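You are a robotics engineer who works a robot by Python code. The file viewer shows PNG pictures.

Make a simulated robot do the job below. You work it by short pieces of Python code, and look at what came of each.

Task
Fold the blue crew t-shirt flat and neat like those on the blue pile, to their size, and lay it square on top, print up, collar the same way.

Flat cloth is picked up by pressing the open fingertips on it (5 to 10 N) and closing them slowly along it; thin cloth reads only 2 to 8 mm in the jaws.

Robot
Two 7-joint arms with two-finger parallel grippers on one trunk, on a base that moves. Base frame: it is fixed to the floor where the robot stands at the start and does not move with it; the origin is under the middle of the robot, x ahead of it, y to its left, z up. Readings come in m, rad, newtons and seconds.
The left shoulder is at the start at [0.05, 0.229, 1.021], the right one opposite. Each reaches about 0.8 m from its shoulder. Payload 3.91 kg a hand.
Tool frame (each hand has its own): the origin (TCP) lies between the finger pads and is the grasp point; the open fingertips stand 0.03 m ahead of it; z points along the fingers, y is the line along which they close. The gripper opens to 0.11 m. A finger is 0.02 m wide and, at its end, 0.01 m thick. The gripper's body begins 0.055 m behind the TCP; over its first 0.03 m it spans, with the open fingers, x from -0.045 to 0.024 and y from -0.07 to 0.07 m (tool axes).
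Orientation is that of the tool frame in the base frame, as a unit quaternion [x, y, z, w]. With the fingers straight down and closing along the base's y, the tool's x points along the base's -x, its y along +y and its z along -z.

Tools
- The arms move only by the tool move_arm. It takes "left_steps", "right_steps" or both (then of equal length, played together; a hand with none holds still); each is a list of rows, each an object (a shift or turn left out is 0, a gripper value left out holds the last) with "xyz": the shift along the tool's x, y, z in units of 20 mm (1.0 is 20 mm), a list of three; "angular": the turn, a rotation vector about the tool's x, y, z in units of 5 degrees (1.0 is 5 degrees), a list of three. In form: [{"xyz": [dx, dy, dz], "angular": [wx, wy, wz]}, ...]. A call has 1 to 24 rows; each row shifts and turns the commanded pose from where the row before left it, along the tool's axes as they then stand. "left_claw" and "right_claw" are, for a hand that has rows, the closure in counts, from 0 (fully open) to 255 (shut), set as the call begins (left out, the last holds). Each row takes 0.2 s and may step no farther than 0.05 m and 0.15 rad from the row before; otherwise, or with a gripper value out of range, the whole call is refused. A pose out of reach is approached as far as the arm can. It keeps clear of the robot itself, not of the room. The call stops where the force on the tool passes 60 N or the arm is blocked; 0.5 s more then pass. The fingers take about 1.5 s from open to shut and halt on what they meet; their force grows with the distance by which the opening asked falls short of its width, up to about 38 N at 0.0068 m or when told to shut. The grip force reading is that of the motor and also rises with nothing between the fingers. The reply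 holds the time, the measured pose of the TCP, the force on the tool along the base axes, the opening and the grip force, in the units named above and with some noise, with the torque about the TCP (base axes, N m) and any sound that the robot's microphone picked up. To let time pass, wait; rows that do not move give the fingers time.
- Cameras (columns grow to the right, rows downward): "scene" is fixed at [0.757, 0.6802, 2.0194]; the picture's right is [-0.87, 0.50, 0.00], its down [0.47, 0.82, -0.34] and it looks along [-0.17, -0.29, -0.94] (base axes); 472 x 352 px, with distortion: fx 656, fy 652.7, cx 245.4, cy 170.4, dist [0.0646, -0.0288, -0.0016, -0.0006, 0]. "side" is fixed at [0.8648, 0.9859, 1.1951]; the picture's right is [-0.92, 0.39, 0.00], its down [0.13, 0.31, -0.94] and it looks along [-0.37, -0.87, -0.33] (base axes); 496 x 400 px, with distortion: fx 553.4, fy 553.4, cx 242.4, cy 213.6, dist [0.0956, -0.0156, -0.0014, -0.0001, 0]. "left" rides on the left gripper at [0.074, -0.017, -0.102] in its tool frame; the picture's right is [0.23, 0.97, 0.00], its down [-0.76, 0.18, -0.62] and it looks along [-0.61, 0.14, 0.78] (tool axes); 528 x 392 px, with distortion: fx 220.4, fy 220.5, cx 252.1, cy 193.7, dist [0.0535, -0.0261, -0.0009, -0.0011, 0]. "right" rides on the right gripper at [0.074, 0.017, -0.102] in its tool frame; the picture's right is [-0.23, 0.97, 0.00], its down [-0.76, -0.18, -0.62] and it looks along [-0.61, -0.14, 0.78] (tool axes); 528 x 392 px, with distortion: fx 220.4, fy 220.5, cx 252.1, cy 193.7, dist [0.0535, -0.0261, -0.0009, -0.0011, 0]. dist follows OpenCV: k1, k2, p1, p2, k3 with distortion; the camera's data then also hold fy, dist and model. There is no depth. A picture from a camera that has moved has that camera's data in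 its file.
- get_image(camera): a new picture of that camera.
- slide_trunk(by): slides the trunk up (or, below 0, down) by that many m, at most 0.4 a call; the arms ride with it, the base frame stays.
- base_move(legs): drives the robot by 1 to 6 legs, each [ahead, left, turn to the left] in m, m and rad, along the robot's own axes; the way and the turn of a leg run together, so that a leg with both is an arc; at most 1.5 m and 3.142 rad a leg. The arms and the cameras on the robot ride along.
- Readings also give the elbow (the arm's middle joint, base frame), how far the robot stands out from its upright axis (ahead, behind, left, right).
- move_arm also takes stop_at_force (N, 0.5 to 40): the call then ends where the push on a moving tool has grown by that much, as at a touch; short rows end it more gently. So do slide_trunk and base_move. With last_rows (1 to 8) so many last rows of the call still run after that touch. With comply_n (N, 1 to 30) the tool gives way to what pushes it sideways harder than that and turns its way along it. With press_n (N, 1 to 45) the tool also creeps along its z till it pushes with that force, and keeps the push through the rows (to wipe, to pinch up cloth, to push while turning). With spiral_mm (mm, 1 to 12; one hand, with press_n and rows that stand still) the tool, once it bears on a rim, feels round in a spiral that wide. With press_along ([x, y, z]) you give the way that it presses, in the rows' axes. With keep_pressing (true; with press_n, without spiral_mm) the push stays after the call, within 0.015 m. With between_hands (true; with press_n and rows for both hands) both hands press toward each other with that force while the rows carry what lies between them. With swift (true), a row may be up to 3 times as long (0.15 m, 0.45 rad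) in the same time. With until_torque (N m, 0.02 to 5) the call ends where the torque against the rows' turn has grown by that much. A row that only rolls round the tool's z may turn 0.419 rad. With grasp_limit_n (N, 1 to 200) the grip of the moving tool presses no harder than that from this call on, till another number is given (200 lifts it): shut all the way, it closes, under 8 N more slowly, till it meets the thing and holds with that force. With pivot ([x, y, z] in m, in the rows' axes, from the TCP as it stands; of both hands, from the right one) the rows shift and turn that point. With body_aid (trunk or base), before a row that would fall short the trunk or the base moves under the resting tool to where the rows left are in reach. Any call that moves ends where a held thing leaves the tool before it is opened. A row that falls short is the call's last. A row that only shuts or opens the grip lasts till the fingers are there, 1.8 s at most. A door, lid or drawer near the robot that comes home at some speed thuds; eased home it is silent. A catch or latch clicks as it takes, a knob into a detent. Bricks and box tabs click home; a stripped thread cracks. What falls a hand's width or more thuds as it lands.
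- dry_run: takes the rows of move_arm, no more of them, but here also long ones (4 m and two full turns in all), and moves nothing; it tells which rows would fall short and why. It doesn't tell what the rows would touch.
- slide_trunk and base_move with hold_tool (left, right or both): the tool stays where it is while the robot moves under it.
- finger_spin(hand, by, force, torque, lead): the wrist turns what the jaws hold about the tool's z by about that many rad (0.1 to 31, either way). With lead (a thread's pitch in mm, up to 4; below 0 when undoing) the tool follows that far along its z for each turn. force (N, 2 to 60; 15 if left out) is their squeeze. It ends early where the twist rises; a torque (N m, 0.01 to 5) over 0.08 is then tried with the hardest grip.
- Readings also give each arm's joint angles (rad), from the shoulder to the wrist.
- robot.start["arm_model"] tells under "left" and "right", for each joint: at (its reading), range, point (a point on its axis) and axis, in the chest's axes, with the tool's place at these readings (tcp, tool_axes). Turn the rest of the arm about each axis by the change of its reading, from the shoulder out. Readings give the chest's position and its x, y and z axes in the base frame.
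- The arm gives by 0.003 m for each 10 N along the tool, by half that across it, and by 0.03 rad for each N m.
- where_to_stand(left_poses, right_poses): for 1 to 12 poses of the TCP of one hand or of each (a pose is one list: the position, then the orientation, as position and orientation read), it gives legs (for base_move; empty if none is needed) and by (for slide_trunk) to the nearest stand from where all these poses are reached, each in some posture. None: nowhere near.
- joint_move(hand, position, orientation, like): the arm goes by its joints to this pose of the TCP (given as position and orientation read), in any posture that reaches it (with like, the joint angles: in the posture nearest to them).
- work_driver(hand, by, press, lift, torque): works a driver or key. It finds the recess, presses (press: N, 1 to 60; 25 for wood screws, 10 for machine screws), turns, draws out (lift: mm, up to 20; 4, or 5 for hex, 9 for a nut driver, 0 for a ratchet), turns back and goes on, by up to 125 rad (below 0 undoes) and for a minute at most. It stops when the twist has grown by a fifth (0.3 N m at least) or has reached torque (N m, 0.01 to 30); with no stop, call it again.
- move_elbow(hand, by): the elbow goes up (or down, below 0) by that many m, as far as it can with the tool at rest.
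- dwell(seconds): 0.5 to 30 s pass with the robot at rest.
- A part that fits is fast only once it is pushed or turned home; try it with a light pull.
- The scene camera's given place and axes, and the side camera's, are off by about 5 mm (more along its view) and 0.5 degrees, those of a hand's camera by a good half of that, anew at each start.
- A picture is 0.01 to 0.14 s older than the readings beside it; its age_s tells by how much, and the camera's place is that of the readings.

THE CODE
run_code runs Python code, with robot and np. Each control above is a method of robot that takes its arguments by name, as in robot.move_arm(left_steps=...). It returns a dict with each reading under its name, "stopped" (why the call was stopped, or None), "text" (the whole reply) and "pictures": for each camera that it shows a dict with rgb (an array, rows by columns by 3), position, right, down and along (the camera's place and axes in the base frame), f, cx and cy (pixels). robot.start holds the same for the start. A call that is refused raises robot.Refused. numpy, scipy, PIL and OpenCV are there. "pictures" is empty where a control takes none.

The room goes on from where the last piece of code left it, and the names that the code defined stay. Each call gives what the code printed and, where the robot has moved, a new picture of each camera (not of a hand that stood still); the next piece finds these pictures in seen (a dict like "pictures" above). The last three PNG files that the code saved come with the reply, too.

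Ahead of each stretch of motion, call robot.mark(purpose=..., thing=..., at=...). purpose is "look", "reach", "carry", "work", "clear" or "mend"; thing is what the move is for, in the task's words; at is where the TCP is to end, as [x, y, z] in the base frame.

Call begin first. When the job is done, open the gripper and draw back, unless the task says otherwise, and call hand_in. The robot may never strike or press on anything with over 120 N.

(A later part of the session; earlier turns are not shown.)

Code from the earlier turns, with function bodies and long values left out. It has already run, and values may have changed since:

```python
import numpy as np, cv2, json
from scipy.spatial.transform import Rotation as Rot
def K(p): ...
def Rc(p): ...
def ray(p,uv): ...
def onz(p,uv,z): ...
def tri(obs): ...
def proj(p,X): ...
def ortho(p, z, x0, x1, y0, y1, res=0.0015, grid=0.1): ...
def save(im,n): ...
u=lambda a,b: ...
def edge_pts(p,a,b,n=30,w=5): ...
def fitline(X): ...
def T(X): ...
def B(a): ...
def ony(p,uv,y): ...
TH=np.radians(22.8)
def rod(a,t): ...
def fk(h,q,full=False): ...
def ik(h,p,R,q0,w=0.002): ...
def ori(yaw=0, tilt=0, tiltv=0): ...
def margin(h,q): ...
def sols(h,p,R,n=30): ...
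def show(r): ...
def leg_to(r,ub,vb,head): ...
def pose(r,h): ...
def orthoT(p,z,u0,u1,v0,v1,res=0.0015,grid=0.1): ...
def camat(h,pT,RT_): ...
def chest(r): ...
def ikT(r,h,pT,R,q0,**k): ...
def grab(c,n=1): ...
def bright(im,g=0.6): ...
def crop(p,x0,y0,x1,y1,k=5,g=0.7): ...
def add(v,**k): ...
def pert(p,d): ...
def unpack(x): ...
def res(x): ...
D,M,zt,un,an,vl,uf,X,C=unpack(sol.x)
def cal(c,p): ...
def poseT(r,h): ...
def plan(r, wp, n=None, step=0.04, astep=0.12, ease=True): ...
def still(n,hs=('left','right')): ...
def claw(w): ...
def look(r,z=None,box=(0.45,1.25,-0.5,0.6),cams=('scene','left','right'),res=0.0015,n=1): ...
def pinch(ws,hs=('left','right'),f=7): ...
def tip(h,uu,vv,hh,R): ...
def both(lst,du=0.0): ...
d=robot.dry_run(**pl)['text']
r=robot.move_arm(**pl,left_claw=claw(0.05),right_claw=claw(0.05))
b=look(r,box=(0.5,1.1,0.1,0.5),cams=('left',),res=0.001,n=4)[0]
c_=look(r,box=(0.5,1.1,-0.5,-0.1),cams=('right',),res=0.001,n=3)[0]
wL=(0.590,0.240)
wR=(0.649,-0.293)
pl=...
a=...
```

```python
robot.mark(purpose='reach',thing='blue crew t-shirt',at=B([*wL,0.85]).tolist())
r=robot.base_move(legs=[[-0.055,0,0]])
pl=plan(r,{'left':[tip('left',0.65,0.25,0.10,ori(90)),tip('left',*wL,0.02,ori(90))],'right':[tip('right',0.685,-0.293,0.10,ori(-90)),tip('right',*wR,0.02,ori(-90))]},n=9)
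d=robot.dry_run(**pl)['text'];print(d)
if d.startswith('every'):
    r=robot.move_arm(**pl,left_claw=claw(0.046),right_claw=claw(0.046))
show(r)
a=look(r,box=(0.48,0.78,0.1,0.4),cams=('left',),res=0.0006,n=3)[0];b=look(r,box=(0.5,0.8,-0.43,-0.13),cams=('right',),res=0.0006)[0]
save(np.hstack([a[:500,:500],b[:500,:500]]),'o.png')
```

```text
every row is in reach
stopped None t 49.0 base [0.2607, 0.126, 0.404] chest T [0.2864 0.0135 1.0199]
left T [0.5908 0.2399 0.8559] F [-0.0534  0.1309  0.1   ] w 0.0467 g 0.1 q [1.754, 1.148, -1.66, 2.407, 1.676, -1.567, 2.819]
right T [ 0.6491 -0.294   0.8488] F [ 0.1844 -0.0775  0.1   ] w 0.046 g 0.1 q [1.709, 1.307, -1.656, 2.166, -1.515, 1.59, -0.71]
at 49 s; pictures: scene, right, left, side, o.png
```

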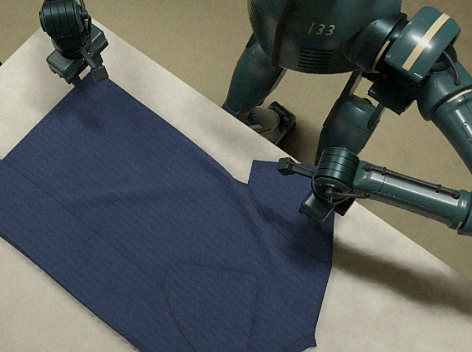

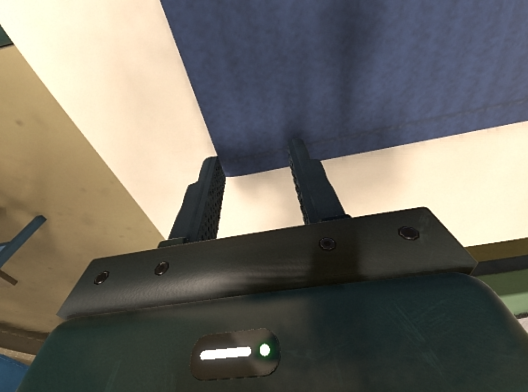

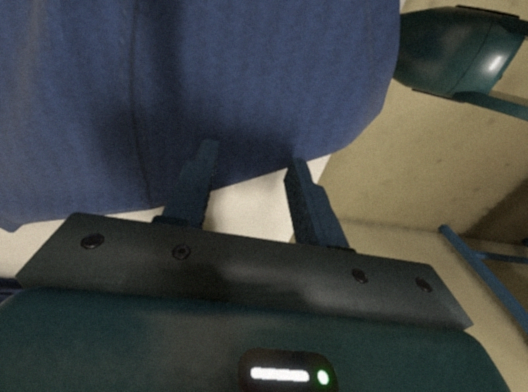

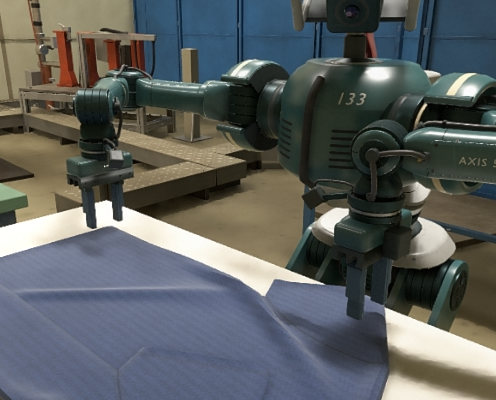

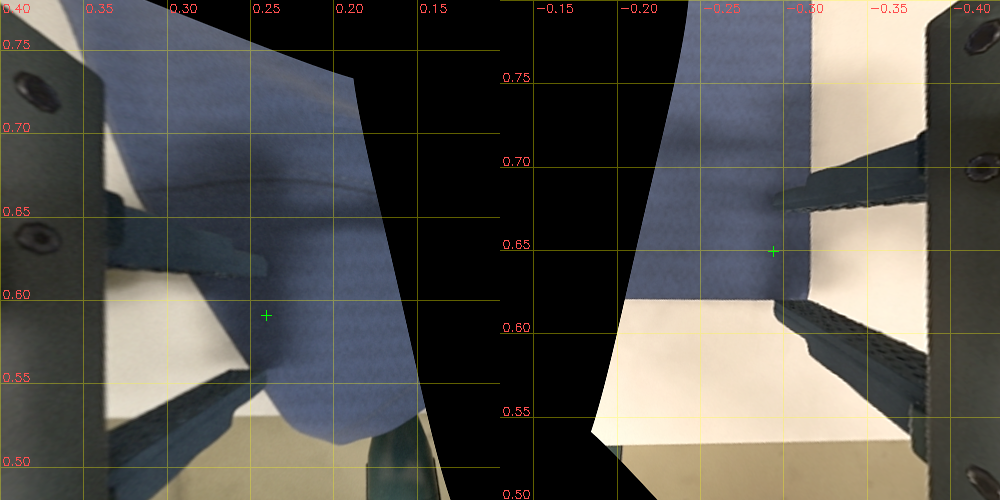

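```python
def press(r,tg,n=6,f=7):
    pl=plan(r,{h:[t] for h,t in tg.items()},n=1)
    for k in pl: pl[k]+=[{'xyz':[0,0,0]}]*n
    return robot.move_arm(**pl,press_n=f)
def pinch2(r,ws,dirT,f=7):
    hs=list(dirT);w0={h:r[h+'_grip_width'] for h in hs};Rs={h:poseT(r,h)[1] for h in hs}
    for w in ws:
        a={}
        for h in hs:
            we=max(w,0.004);d=Rs[h].T@np.array(dirT[h],float)*(w0[h]-we)/2/0.02;w0[h]=we
            a[h+'_steps']=[{'xyz':d.tolist()}]+[{'xyz':[0,0,0]}]*(1 if w>0 else 2);a[h+'_claw']=claw(w)
        r=robot.move_arm(**a,press_n=f)
        print(w,r['stopped'],r['clock'],[(r[h+'_grip_width'],r[h+'_grasp_force'],T(np.array(r[h+'_ft_force'])).round(1),poseT(r,h)[0]) for h in hs])
    return r
robot.mark(purpose='reach',thing='blue crew t-shirt',at=B([*wL,0.835]).tolist())
r=press(r,{'left':tip('left',*wL,0.007,ori(90)),'right':tip('right',*wR,0.007,ori(-90))});show(r)
if min(r['left_ft_force'][2],r['right_ft_force'][2])>5:
    robot.mark(purpose='work',thing='blue crew t-shirt',at=B([0.611,0.24,0.835]).tolist())
    r=pinch2(r,[0.031,0.016,0],{'left':(1,0,0),'right':(1,0,0)})
```

```text
stopped None t 50.6 base [0.2607, 0.126, 0.404] chest T [0.2857 0.0136 1.0199]
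left T [0.5901 0.241  0.8344] F [-0.4609  0.1938  7.2   ] w 0.0467 g 0.1 q [1.698, 1.157, -1.691, 2.412, 1.602, -1.525, 2.815]
right T [ 0.6489 -0.2926  0.8301] F [-0.8778 -0.2819  7.5   ] w 0.046 g 0.1 q [1.665, 1.306, -1.676, 2.169, -1.562, 1.543, -0.695]
0.031 None 51.4 [(0.0289, 0.4, array([-0.3,  0.7,  7.8]), array([0.5981, 0.2406, 0.8344])), (0.0289, 0.1, array([-0. , -0.6,  6.7]), array([ 0.6566, -0.2924,  0.8302]))]
0.016 None 52.4 [(0.0144, 1.0, array([-0.3,  0.6,  7.6]), array([0.6055, 0.2408, 0.8344])), (0.0144, 1.3, array([-1.5,  0.2,  6.6]), array([ 0.6637, -0.2921,  0.8305]))]
0 None 53.3 [(0.0027, 38.0, array([-1.4,  0. ,  5.4]), array([0.6106, 0.2408, 0.8347])), (0.0061, 5.0, array([-1.8,  0.1,  6.6]), array([ 0.6691, -0.2923,  0.8304]))]
at 53 s; pictures: scene, right, left, side
```

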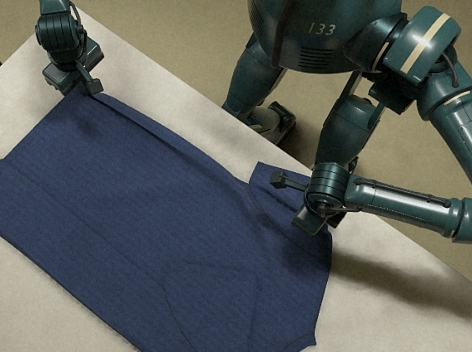

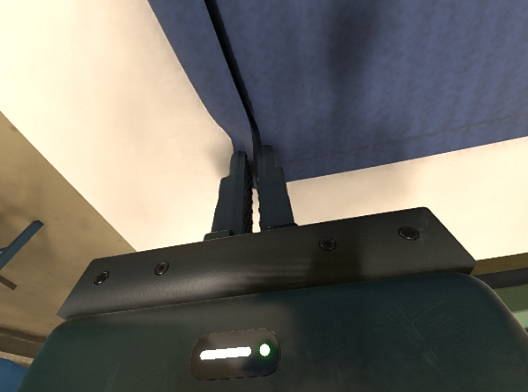

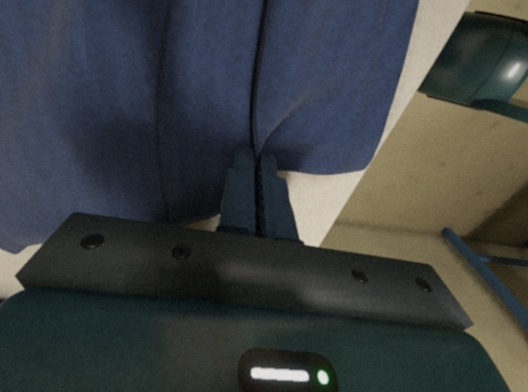

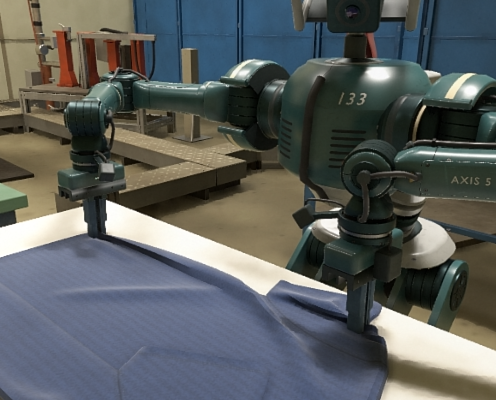

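```python
uf=0.737
def arc(h,u0,v0,v1,hend,tend,yaw,k=0.88):
    rr=uf-u0-0.002;out=[]
    for ph in np.linspace(0,np.pi,9)[1:]:
        f=ph/np.pi
        out.append(tip(h,uf-rr*np.cos(ph)-0.002*(1-f),v0+(v1-v0)*f,k*rr*np.sin(ph)+hend*f+0.004*np.sin(ph),ori(yaw,tend*f)))
    return out
pl=plan(r,{'left':arc('left',0.6106,0.241,0.242,0.016,-14,90),'right':arc('right',0.669,-0.2923,-0.2935,0.012,-25,-90)},n=20)
for k in pl: pl[k]=[{'xyz':[0,0,0]}]*2+pl[k]
d=robot.dry_run(**pl)['text'];print(d)
if d.startswith('every'):
    robot.mark(purpose='work',thing='blue crew t-shirt',at=B([0.868,0.242,0.85]).tolist())
    r=robot.move_arm(**pl);show(r)
    save(look(r,box=(0.55,1.1,-0.45,0.5),cams=('scene',),res=0.001,n=3)[0],'o.png')
```

```text
every row is in reach
stopped None t 58.4 base [0.2607, 0.126, 0.404] chest T [0.2861 0.0134 1.0203]
left T [0.8691 0.2426 0.8482] F [-0.2084 -0.2378  0.8   ] w 0.0027 g 37.8 q [1.614, 0.368, -1.634, 0.77, 1.719, -1.796, 1.976]
right T [ 0.8168 -0.2938  0.835 ] F [-0.2619 -0.1069  1.3   ] w 0.0038 g 38.5 q [1.628, 0.585, -1.759, 0.909, -1.299, 1.894, -1.236]
at 58 s; pictures: scene, right, left, side, o.png
```

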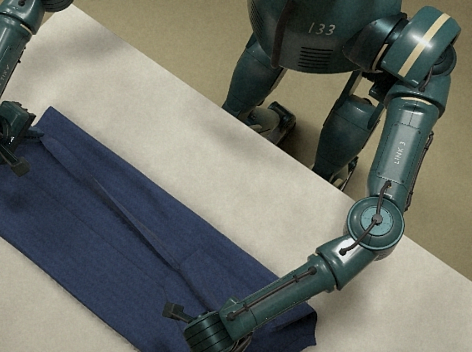

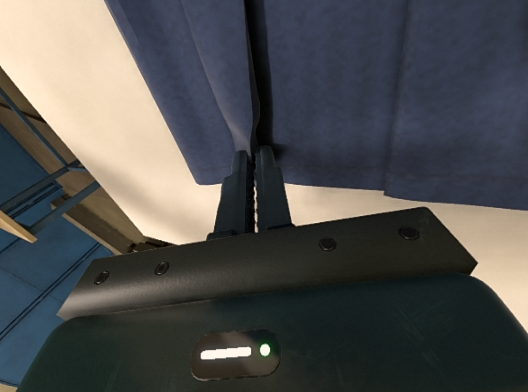

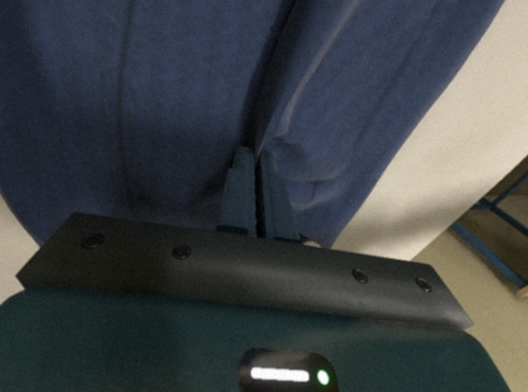

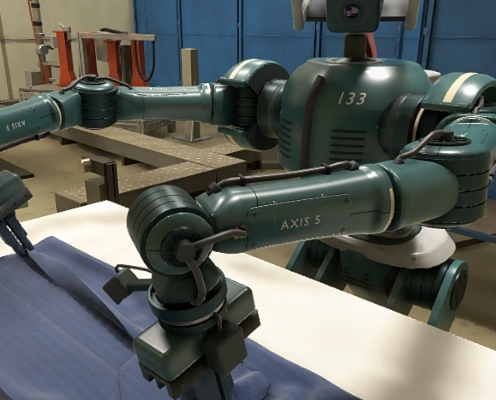

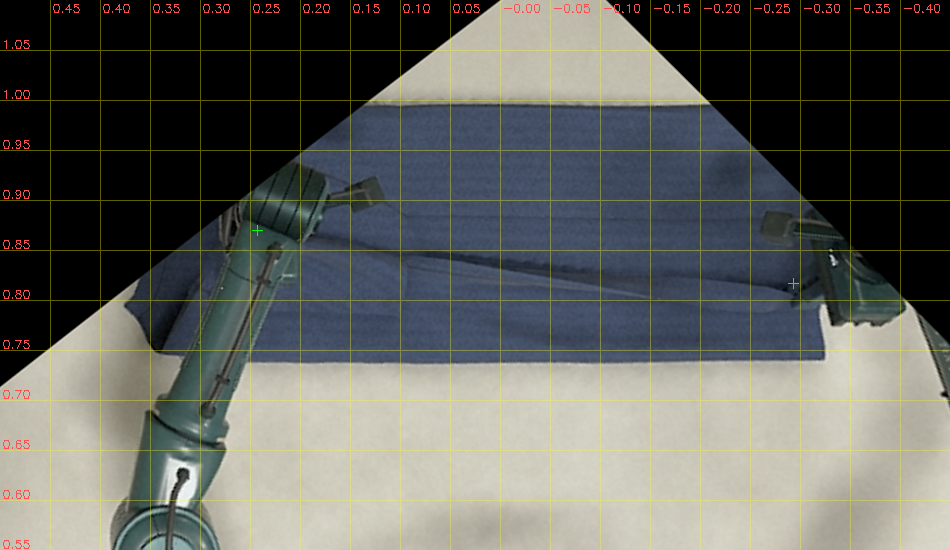

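```python
robot.mark(purpose='clear',thing='blue crew t-shirt',at=B([0.80,0.22,0.99]).tolist())
pa=plan(r,{'left':[tip('left',0.866,0.242,0.024,ori(90,-12)),tip('left',0.872,0.24,0.075,ori(90,-5)),tip('left',0.81,0.22,0.15,ori(80))],'right':[tip('right',0.810,-0.2935,0.022,ori(-90,-23)),tip('right',0.83,-0.2935,0.07,ori(-90,-10)),tip('right',0.84,-0.29,0.15,ori(-80))]},n=9)
for k in pa: pa[k]=[{'xyz':[0,0,0]}]*2+pa[k]
d=robot.dry_run(**pa)['text'];print(d)
if d.startswith('every'):
    r=robot.move_arm(**pa,left_claw=claw(0.04),right_claw=claw(0.04));show(r)
    a=look(r,box=(0.6,1.1,-0.45,0.5),cams=('scene',),res=0.001,n=3)[0]
    b=look(r,box=(0.65,1.05,0.05,0.45),cams=('left',),res=0.0007,n=4)[0];c_=look(r,box=(0.65,1.05,-0.5,-0.1),cams=('right',),res=0.0007,n=3)[0]
    save(a,'o.png');save(np.hstack([b[:570],c_[:570]]),'o2.png')
```

```text
every row is in reach
stopped None t 61.7 base [0.2607, 0.126, 0.404] chest T [0.2863 0.0132 1.0199]
left T [0.8103 0.2202 0.9858] F [ 0.0388  0.0922 -0.1   ] w 0.0395 g 0.0 q [1.881, 0.614, -1.56, 1.351, 1.785, -1.808, 2.157]
right T [ 0.8401 -0.2909  0.9775] F [-0.0388 -0.0922 -0.4   ] w 0.0399 g 0.0 q [1.892, 0.728, -1.634, 1.182, -1.405, 1.801, -1.274]
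at 62 s; pictures: scene, right, left, side, o.png, o2.png
```

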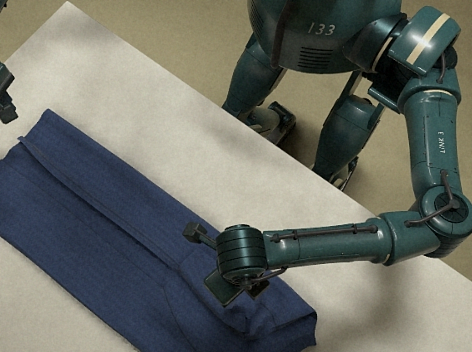

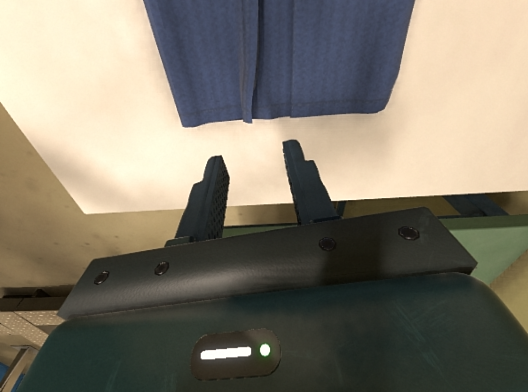

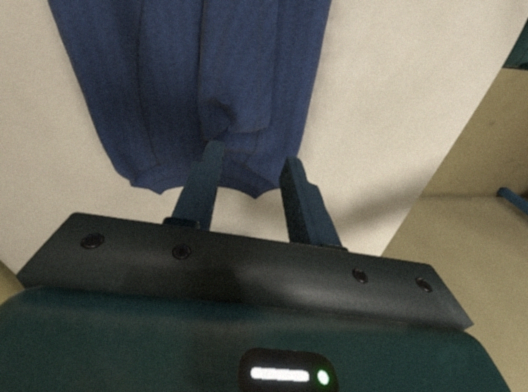

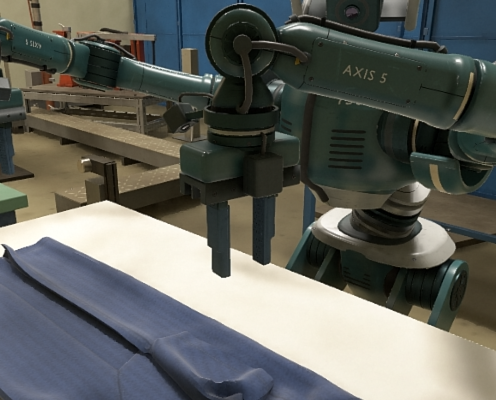

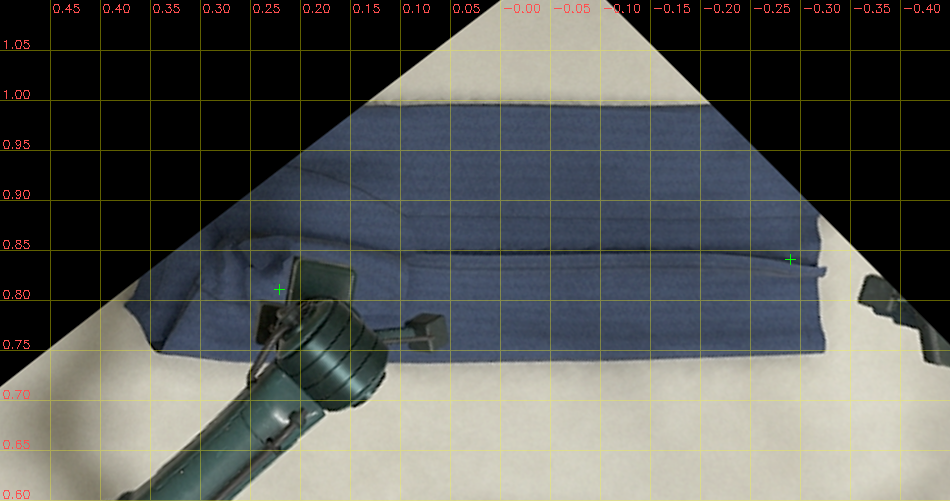

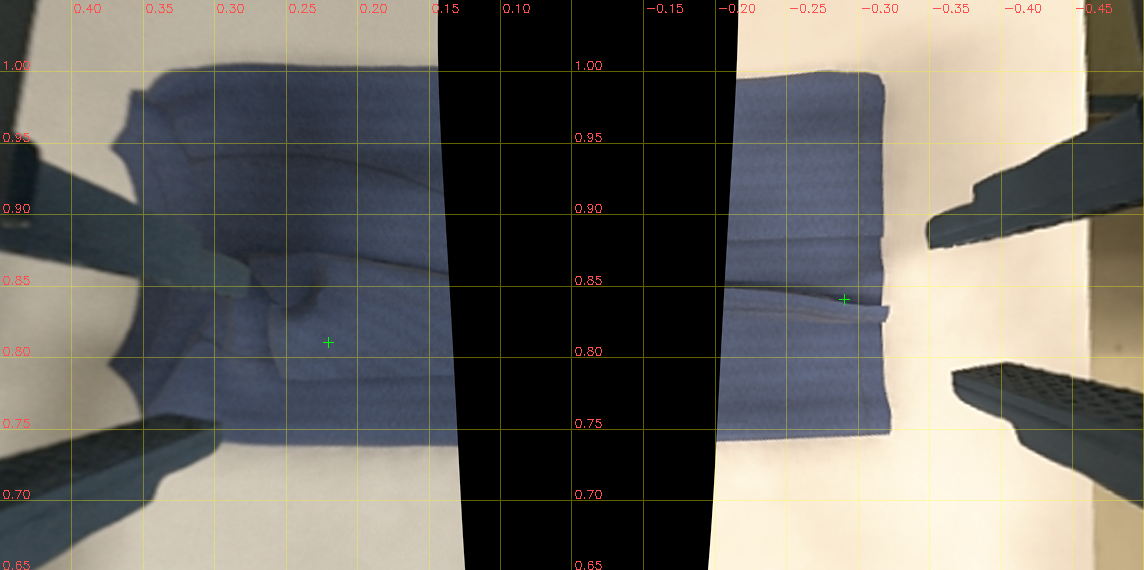

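```python
Sd=cal('side',grab('side',4));save(crop(Sd,0,220,340,400,k=4,g=0.8),'a.png')
def ik_at(h,base,pT,R,q0,zs=1.02):
    ub,vb,psi=base;A=Rot.from_euler('z',psi,degrees=True).as_matrix();c=np.array([ub,vb,zs])
    return ik(h,A.T@(np.array(pT)-c),A.T@R,np.array(q0,float))
qn={'left':[1.7,0.8,-1.6,1.4,1.7,-1.6,0.7],'right':[1.7,0.6,-1.6,1.0,-1.5,1.6,-2.4]}
for ub,psi in[(0.34,0),(0.34,20),(0.33,35),(0.32,45),(0.34,-20),(0.33,-35)]:
    far,near=('right','left') if psi>=0 else ('left','right')
    ok=[]
    for dv in np.arange(-0.6,0.6,0.04):
        good=True
        for h,uu in((far,0.972),(near,0.77)):
            c=np.array([ub,0,1.02]);A=Rot.from_euler('z',psi,degrees=True).as_matrix();sh=c+A@np.array([0.05,0.229*(1 if h=='left' else -1),0])
            dd=np.linalg.norm(np.array([uu,dv,1.025])-sh);good&=(0.24<dd<0.59)
        if good: ok.append(round(dv,2))
    print(ub,psi,ok[:1],ok[-1:])
```

```text
0.34 0 [np.float64(-0.2)] [np.float64(-0.16)]
0.34 20 [np.float64(-0.12)] [np.float64(0.08)]
0.33 35 [np.float64(-0.04)] [np.float64(0.16)]
0.32 45 [np.float64(0.08)] [np.float64(0.24)]
0.34 -20 [np.float64(-0.08)] [np.float64(0.12)]
0.33 -35 [np.float64(-0.16)] [np.float64(0.04)]
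at 62 s; pictures: a.png
```

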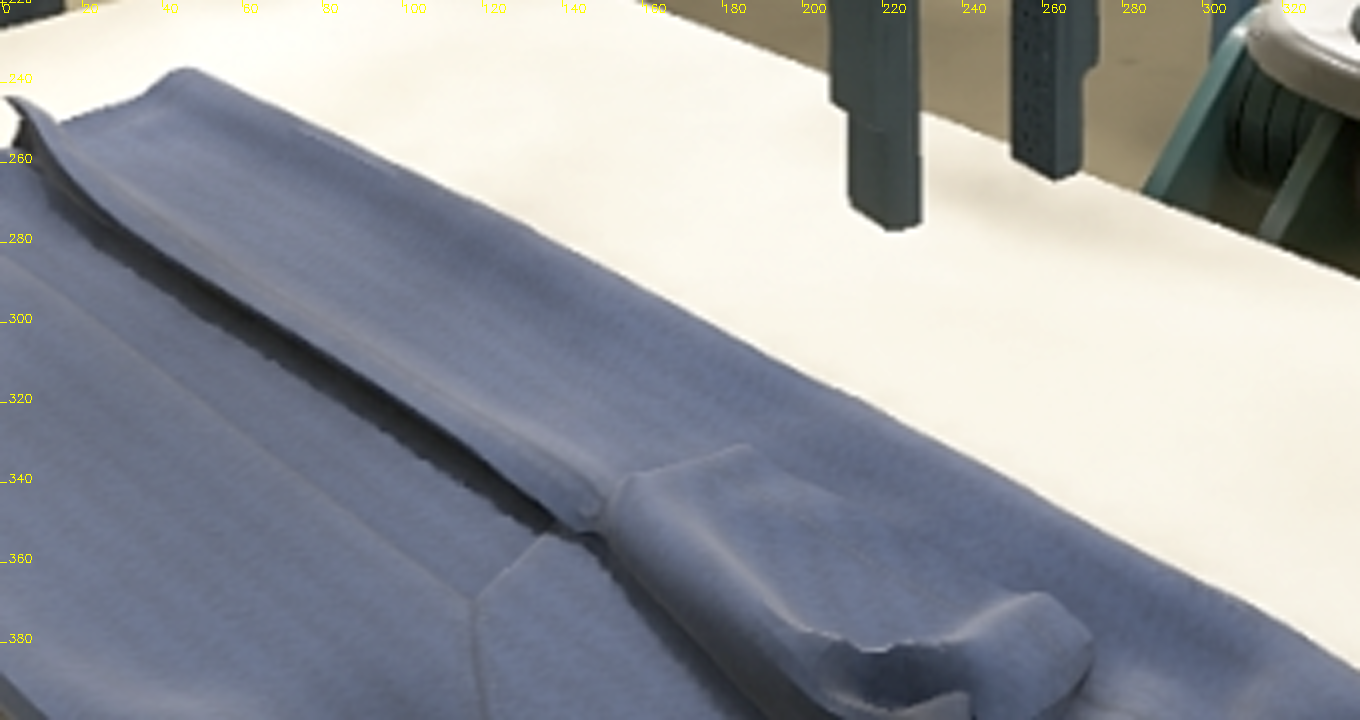

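```python
Lc=cal('left',grab('left',8));S=cal('scene',grab('scene',4))
def enh(im):
    g=im.astype(float);return np.clip((g-25)*2.6,0,255).astype(np.uint8)
a=crop(dict(Lc,rgb=enh(Lc['rgb'])),140,20,330,210,k=4,g=1);b=crop(dict(S,rgb=enh(S['rgb'])),150,220,340,352,k=4,g=1)
b=np.vstack([b,np.zeros((a.shape[0]-b.shape[0],b.shape[1],3),np.uint8)])
save(np.hstack([a,b]),'a.png')
for q in[(213,382),(258,368),(185,331),(150,352),(2,244),(241,392)]:
    print(q,[T(onz(Sd,q,z))[:2].round(3) for z in(0.81,0.82,0.83,0.84)])
```

```text
(213, 382) [array([0.825, 0.193]), array([0.834, 0.203]), array([0.843, 0.213]), array([0.852, 0.223])]
(258, 368) [array([0.771, 0.211]), array([0.781, 0.22 ]), array([0.792, 0.23 ]), array([0.802, 0.239])]
(185, 331) [array([0.778, 0.09 ]), array([0.788, 0.103]), array([0.799, 0.115]), array([0.809, 0.128])]
(150, 352) [array([0.838, 0.096]), array([0.847, 0.109]), array([0.856, 0.121]), array([0.865, 0.134])]
(2, 244) [array([ 0.814, -0.358]), array([ 0.823, -0.334]), array([ 0.833, -0.309]), array([ 0.842, -0.285])]
(241, 392) [array([0.815, 0.227]), array([0.825, 0.236]), array([0.834, 0.245]), array([0.844, 0.254])]
at 62 s; pictures: a.png
```

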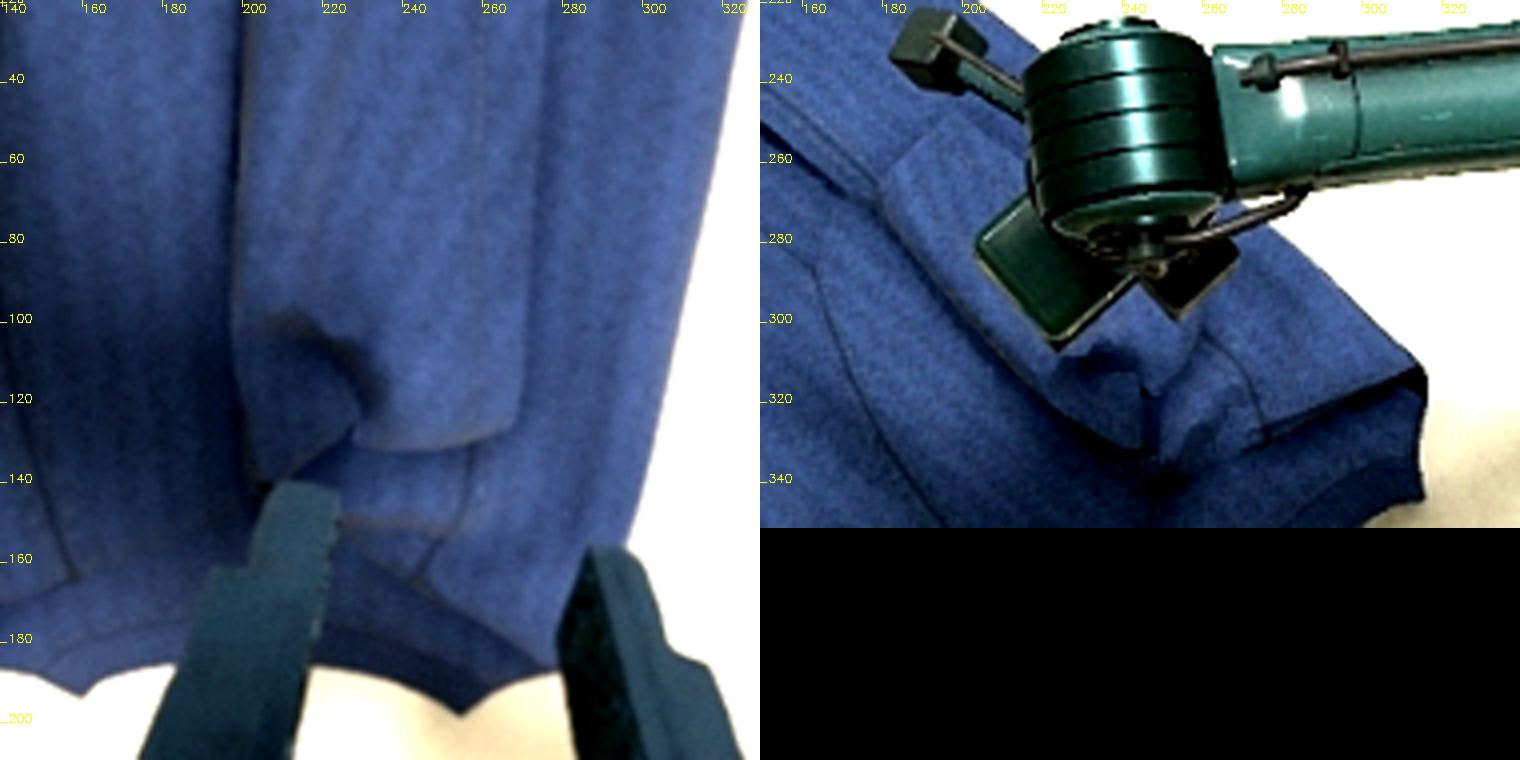

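```python
print('leg right',T(onz(C['R0'],u(667,333),0)),T(onz(C['L0'],u(398,322),0)),'leg left',T(onz(C['L0'],u(1238,157),0)),T(onz(C['L1'],u(1083,240),0)))
def segd(a,b,c,d):
    t=np.linspace(0,1,15);A_=a+(b-a)*t[:,None];B_=c+(d-c)*t[:,None];return np.linalg.norm(A_[:,None]-B_[None],axis=2).min()
qn={'left':[1.7,0.6,-1.6,1.4,1.7,-1.6,0.7],'right':[1.7,0.4,-1.6,1.0,-1.5,1.6,0.5]}
for ub,psi in[(0.34,15),(0.335,25),(0.33,35)]:
    for dv in(-0.2,-0.15,-0.1,0,0.1,0.15,0.2,0.25):
        o=[];pp={}
        for h,uu,y in(('left',0.79,0),('right',0.945,180)):
            q,e,a=ik_at(h,(ub,0,psi),(uu,dv,0.835),ori(y),qn[h]);p_,_,pts=fk(h,q,True);pp[h]=[pts[3],pts[5],p_];o.append((round(e,3),round(q[3],2),margin(h,q).min().round(2)))
        L_,R_=pp['left'],pp['right']
        print(ub,psi,dv,[tuple(map(float,x)) for x in o],round(min(segd(L_[i],L_[i+1],R_[j],R_[j+1]) for i in(0,1) for j in(0,1)),3))
```

```text
leg right [ 0.5572 -0.4159  0.    ] [ 0.5694 -0.4257  0.    ] leg left [0.5655 0.9163 0.    ] [0.5567 0.9132 0.    ]
0.34 15 -0.2 [(0.062, 1.17, 0.05), (0.0, 1.37, 0.46)] 0.187
0.34 15 -0.15 [(0.037, 1.12, 0.05), (0.0, 1.35, 0.46)] 0.169
0.34 15 -0.1 [(0.013, 1.05, 0.05), (0.0, 1.3, 0.46)] 0.136
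0.34 15 0 [(0.0, 1.26, 0.28), (0.0, 1.11, 0.46)] 0.121
0.34 15 0.1 [(0.0, 1.47, 0.49), (0.0, 0.72, 0.45)] 0.117
0.34 15 0.15 [(0.0, 1.53, 0.48), (0.001, 0.16, 0.12)] 0.093
0.34 15 0.2 [(0.0, 1.56, 0.48), (0.017, 0.15, 0.05)] 0.099
0.34 15 0.25 [(0.0, 1.56, 0.48), (0.035, 0.25, 0.05)] 0.111
0.335 25 -0.2 [(0.098, 1.3, 0.05), (0.0, 1.53, 0.45)] 0.215
0.335 25 -0.15 [(0.071, 1.25, 0.05), (0.0, 1.52, 0.46)] 0.198
0.335 25 -0.1 [(0.047, 1.19, 0.05), (0.0, 1.49, 0.46)] 0.183
0.335 25 0 [(0.003, 1.03, 0.05), (0.0, 1.34, 0.47)] 0.135
0.335 25 0.1 [(0.0, 1.22, 0.31), (0.0, 1.04, 0.46)] 0.132
0.335 25 0.15 [(0.0, 1.28, 0.44), (0.0, 0.81, 0.45)] 0.128
0.335 25 0.2 [(0.0, 1.31, 0.48), (0.0, 0.37, 0.33)] 0.113
0.335 25 0.25 [(0.0, 1.32, 0.48), (0.015, 0.13, 0.1)] 0.106
0.33 35 -0.2 [(0.136, 1.42, 0.05), (0.0, 1.64, 0.43)] 0.249
0.33 35 -0.15 [(0.107, 1.37, 0.05), (0.0, 1.65, 0.44)] 0.229
0.33 35 -0.1 [(0.082, 1.32, 0.05), (0.0, 1.63, 0.45)] 0.211
0.33 35 0 [(0.037, 1.17, 0.05), (0.0, 1.52, 0.46)] 0.182
0.33 35 0.1 [(0.001, 0.95, 0.05), (0.0, 1.28, 0.47)] 0.141
0.33 35 0.15 [(0.0, 1.0, 0.16), (0.0, 1.11, 0.46)] 0.139
0.33 35 0.2 [(0.0, 1.03, 0.27), (0.0, 0.87, 0.46)] 0.135
0.33 35 0.25 [(0.0, 1.02, 0.35), (0.0, 0.47, 0.43)] 0.123
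at 62 s; pictures: none, as the robot has not moved
```

```python
robot.mark(purpose='reach',thing='hem of the blue crew t-shirt',at=B([0.955,-0.29,0.85]).tolist())
leg=leg_to(r,0.34,-0.185,TH+np.radians(8));print(leg)
r=robot.base_move(legs=[leg]);show(r)
eL=(0.787,-0.294);eR=(0.953,-0.294)
pl=plan(r,{'left':[tip('left',0.80,-0.10,0.14,ori(45)),tip('left',0.787,-0.28,0.08,ori(5)),tip('left',*eL,0.03,ori(0))],'right':[tip('right',0.95,-0.35,0.13,ori(-125)),tip('right',0.953,-0.298,0.08,ori(-175)),tip('right',*eR,0.03,ori(-180))]})
print(len(pl['left_steps']),robot.dry_run(**pl)['text'])
```

```text
[0.036169684141787145, -0.20345031126667365, 0.13356140961425345]
stopped None t 64.2 base [0.3819, -0.0404, 0.545] chest T [ 0.3377 -0.1866  1.0203]
left T [0.8293 0.0893 0.9856] F [-0.2912  0.3394  0.1   ] w 0.0395 g 0.0 q [1.881, 0.613, -1.562, 1.347, 1.787, -1.81, 2.155]
right T [ 0.9273 -0.4132  0.9776] F [-0.1309 -0.0534  0.    ] w 0.0399 g 0.0 q [1.892, 0.728, -1.634, 1.18, -1.405, 1.801, -1.274]
18 every row is in reach
at 64 s; pictures: scene, right, left, side
```

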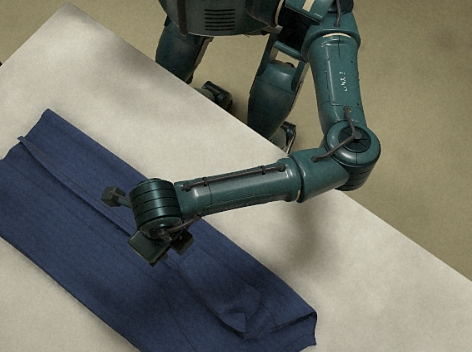

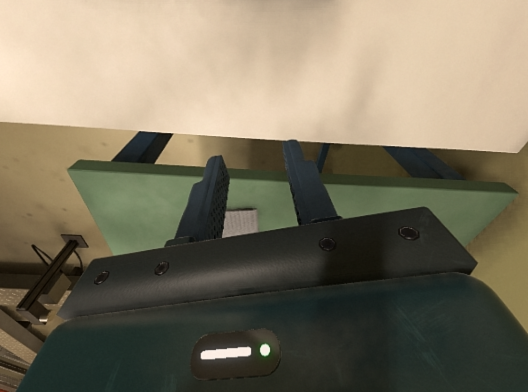

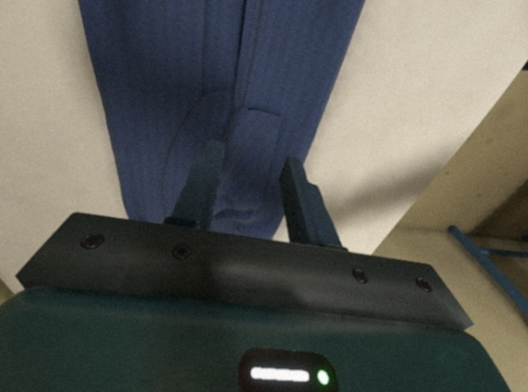

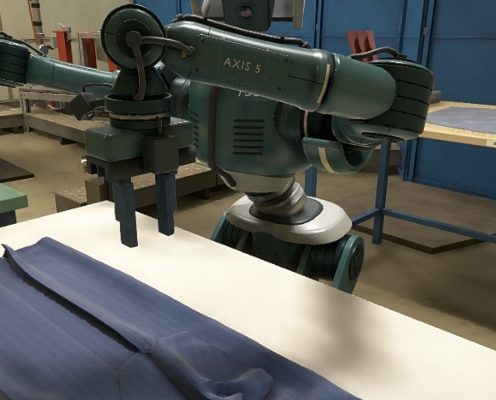

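```python
r=robot.move_arm(**pl,left_claw=claw(0.044),right_claw=claw(0.044));show(r)
a=look(r,box=(0.70,1.03,-0.42,-0.18),cams=('left','right'),res=0.0005,n=3)
save(np.hstack(a),'o.png')
```

```text
stopped None t 68.8 base [0.3821, -0.0407, 0.545] chest T [ 0.3379 -0.1871  1.0206]
left T [ 0.7864 -0.2952  0.8669] F [ 0.1697  0.1456 -0.2   ] w 0.0437 g 0.1 q [1.665, -0.305, -1.567, 1.025, 1.663, -1.597, 1.19]
right T [ 0.9527 -0.2942  0.8595] F [-0.1844  0.0775 -0.1   ] w 0.0441 g 0.2 q [1.716, 0.45, -1.754, 1.063, -1.395, 1.531, 0.733]
at 69 s; pictures: scene, right, left, side, o.png
```

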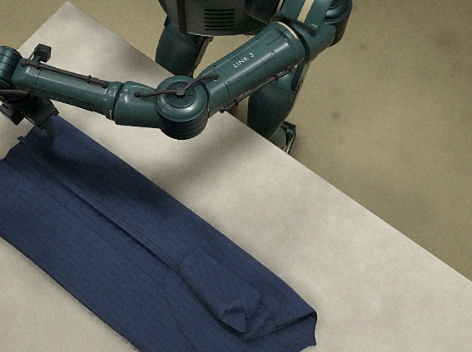

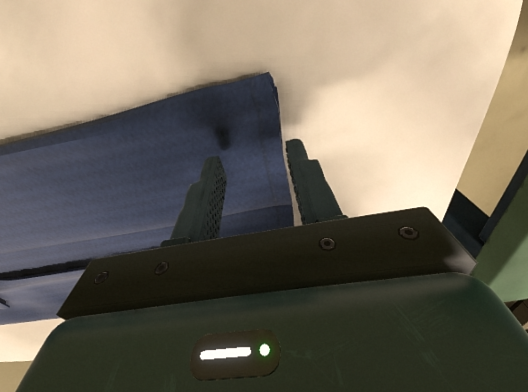

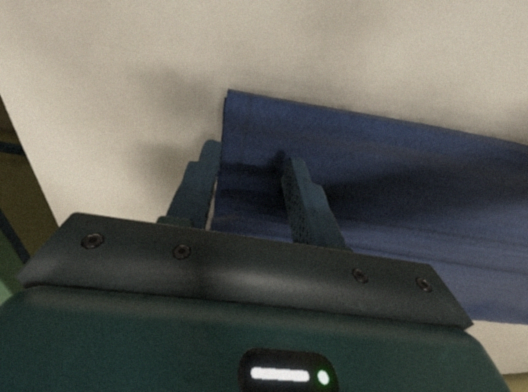

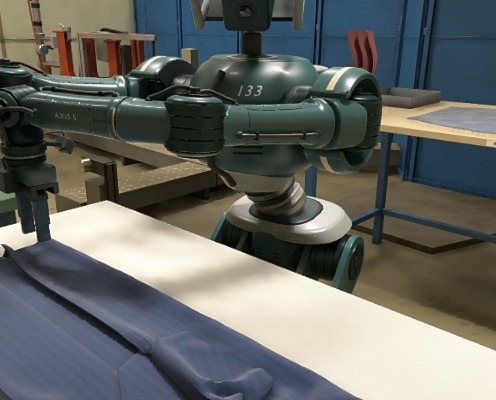

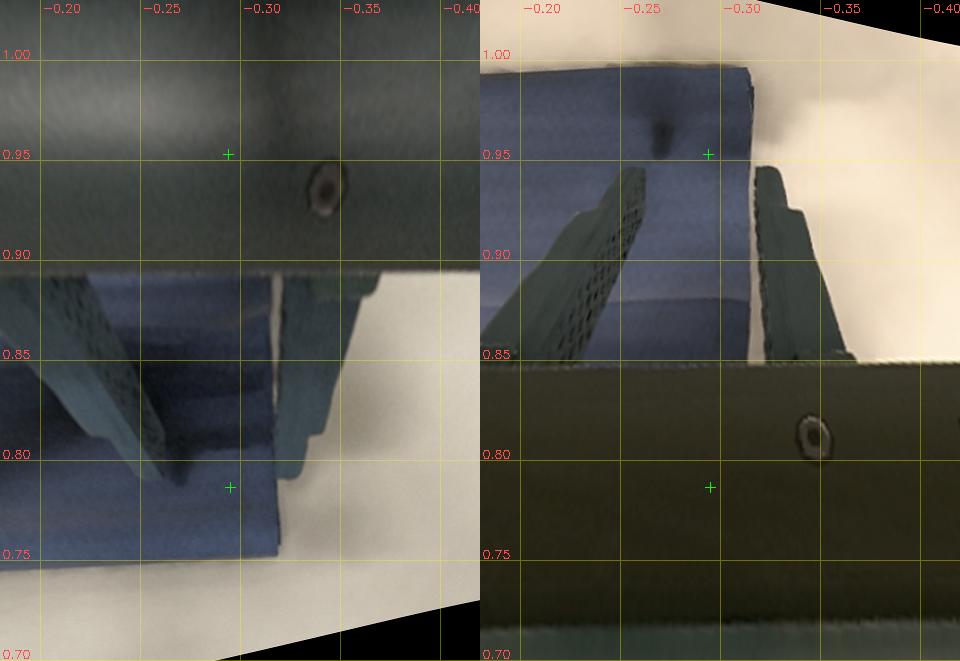

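```python
robot.mark(purpose='reach',thing='hem of the blue crew t-shirt',at=B([0.953,-0.287,0.832]).tolist())
pl=plan(r,{'left':[tip('left',0.787,-0.289,0.011,ori(0))],'right':[tip('right',0.953,-0.287,0.011,ori(-180))]},n=2)
for k in pl: pl[k]+=[{'xyz':[0,0,0]}]*6
r=robot.move_arm(**pl,press_n=8);show(r)
if min(r['left_ft_force'][2],r['right_ft_force'][2])>5:
    robot.mark(purpose='work',thing='hem of the blue crew t-shirt',at=B([0.953,-0.267,0.832]).tolist())
    r=pinch2(r,[0.030,0.016,0],{'left':(0,1,0),'right':(0,1,0)},f=8)
```

```text
stopped None t 70.6 base [0.3821, -0.0407, 0.545] chest T [ 0.337  -0.1869  1.0204]
left T [ 0.7872 -0.2893  0.8375] F [0.6788 0.5825 8.3   ] w 0.0437 g 0.1 q [1.607, -0.283, -1.599, 1.054, 1.621, -1.552, 1.197]
right T [ 0.9531 -0.2865  0.8305] F [-0.3194 -1.2759  8.2   ] w 0.0441 g 0.1 q [1.667, 0.429, -1.768, 1.059, -1.422, 1.477, 0.759]
0.03 None 71.6 [(0.0296, 1.0, array([ 0.6, -1.9,  8.2]), array([ 0.7863, -0.2828,  0.8377])), (0.0293, 0.6, array([-0.5, -0.7,  8.1]), array([ 0.9534, -0.2794,  0.8307]))]
0.016 None 72.4 [(0.0152, 3.1, array([ 0.3, -1.4,  8.2]), array([ 0.7868, -0.2761,  0.838 ])), (0.016, 3.7, array([ 0.4, -1.7,  8. ]), array([ 0.9533, -0.2734,  0.8307]))]
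0 None 73.2 [(0.008, 13.9, array([ 0.3, -1.8,  7.9]), array([ 0.7866, -0.2695,  0.8381])), (0.008, 18.4, array([-0.5, -2. ,  8.1]), array([ 0.9534, -0.2673,  0.8308]))]
at 73 s; pictures: scene, right, left, side
```

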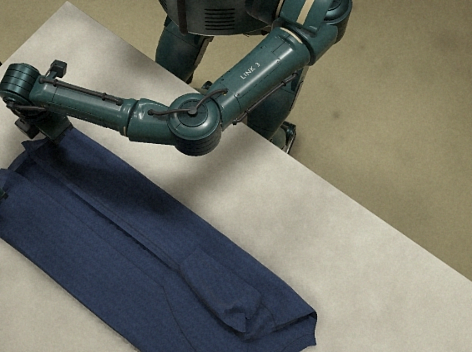

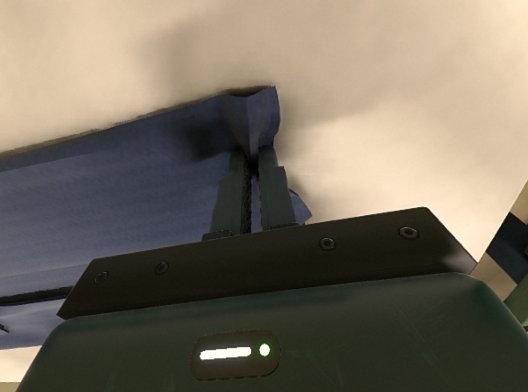

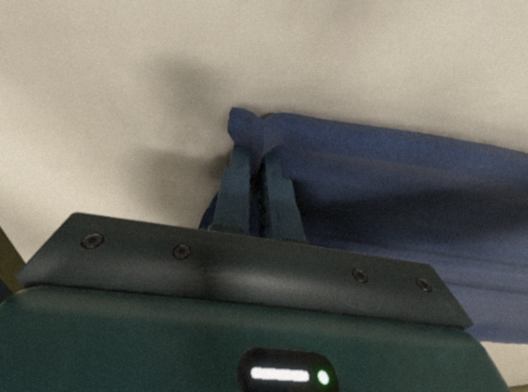

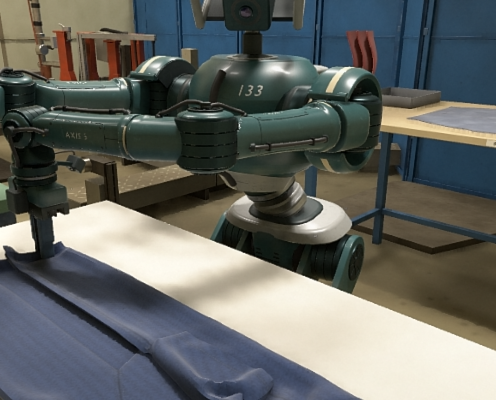

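```python
def hem(lst,uL=0.7865,uR=0.9545):
    return {'left':[tip('left',uL,a,b,ori(0,0,t)) for a,b,t in lst],'right':[tip('right',uR,a,b,ori(-180,0,t)) for a,b,t in lst]}
for ve,he,tv in[(-0.14,0.21,15),(-0.16,0.20,10),(-0.18,0.19,5),(-0.18,0.19,0)]:
    pl=plan(r,hem([(-0.262,0.05,0),(-0.228,0.13,tv*0.6),(ve,he,tv)]),n=11)
    for k in pl: pl[k]=[{'xyz':[0,0,0]}]*1+pl[k]
    print(ve,he,tv,robot.dry_run(**pl)['text'][:300])
```

```text
-0.14 0.21 15 every row is in reach
-0.16 0.2 10 every row is in reach
-0.18 0.19 5 every row is in reach
-0.18 0.19 0 every row is in reach
at 73 s; pictures: scene, side
```

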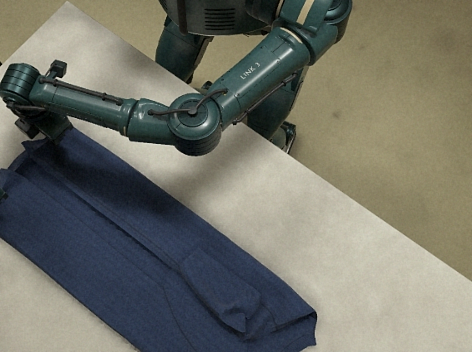

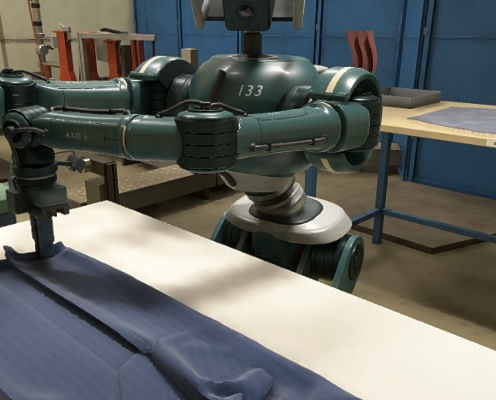

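```python
pl=plan(r,hem([(-0.251,0.05,0),(-0.21,0.12,0),(-0.172,0.17,0)]),n=9)
for k in pl: pl[k]=[{'xyz':[0,0,0]}]*1+pl[k]
d=robot.dry_run(**pl)['text'];print(d)
if d.startswith('every'):
    robot.mark(purpose='work',thing='hem of the blue crew t-shirt',at=B([0.9545,0.14,1.0]).tolist())
    r=robot.move_arm(**pl);show(r)
```

```text
every row is in reach
stopped None t 76.3 base [0.3821, -0.0407, 0.545] chest T [ 0.3379 -0.1869  1.0211]
left T [ 0.7874 -0.1729  1.0016] F [ 0.1309  0.0534 -0.4   ] w 0.0072 g 10.5 q [1.895, 0.044, -1.456, 1.265, 1.85, -1.794, 1.129]
right T [ 0.9546 -0.1721  0.9938] F [-0.1309 -0.0534 -0.4   ] w 0.0076 g 18.2 q [1.871, -0.079, -1.677, 0.374, -1.337, 1.805, 0.606]
at 76 s; pictures: scene, right, left, side
```

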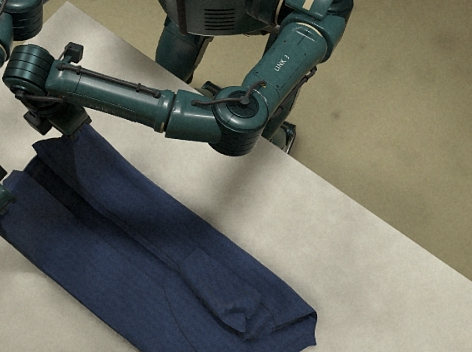

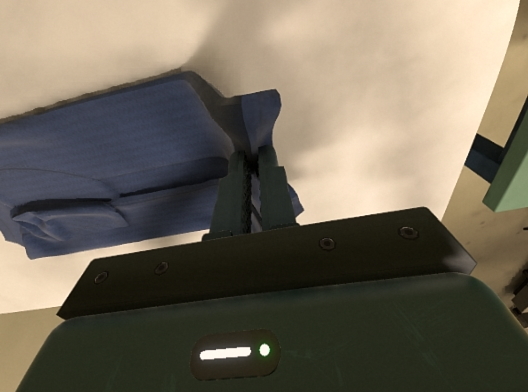

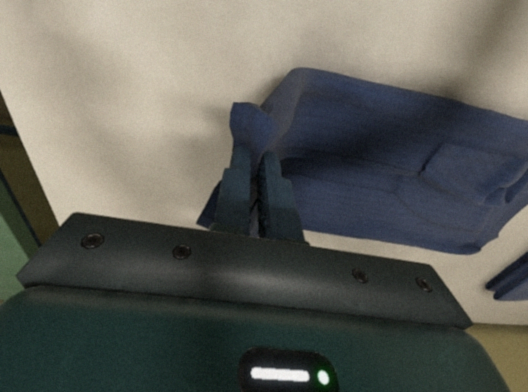

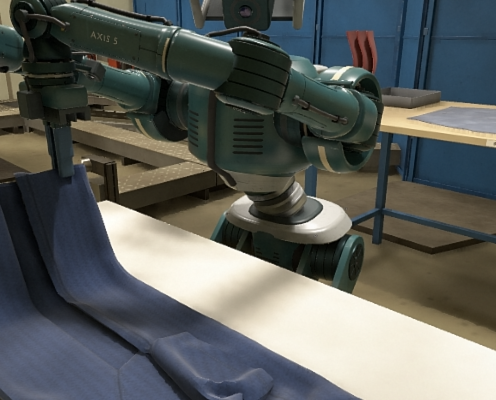

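```python
def legT(r,du,dv):
    a=r['robot x, y, heading'][2];g=B([du,dv,0])[:2]
    return [float(np.cos(a)*g[0]+np.sin(a)*g[1]),float(-np.sin(a)*g[0]+np.cos(a)*g[1]),0.0]
r=robot.base_move(legs=[legT(r,-0.002,0.305)]);show(r)
save(look(r,box=(0.6,1.1,-0.3,0.5),cams=('scene',),res=0.001,n=2)[0],'o.png')
```

```text
stopped None t 81.9 base [0.2664, 0.2407, 0.539] chest T [0.3387 0.1149 1.0211]
left T [0.788  0.1293 1.0016] F [ 0.1697  0.1456 -0.3   ] w 0.0068 g 10.1 q [1.895, 0.044, -1.456, 1.265, 1.85, -1.794, 1.129]
right T [0.9554 0.1306 0.9935] F [-0.0388 -0.0922 -0.3   ] w 0.0076 g 18.0 q [1.871, -0.079, -1.677, 0.374, -1.337, 1.805, 0.606]
at 82 s; pictures: scene, right, left, side, o.png
```

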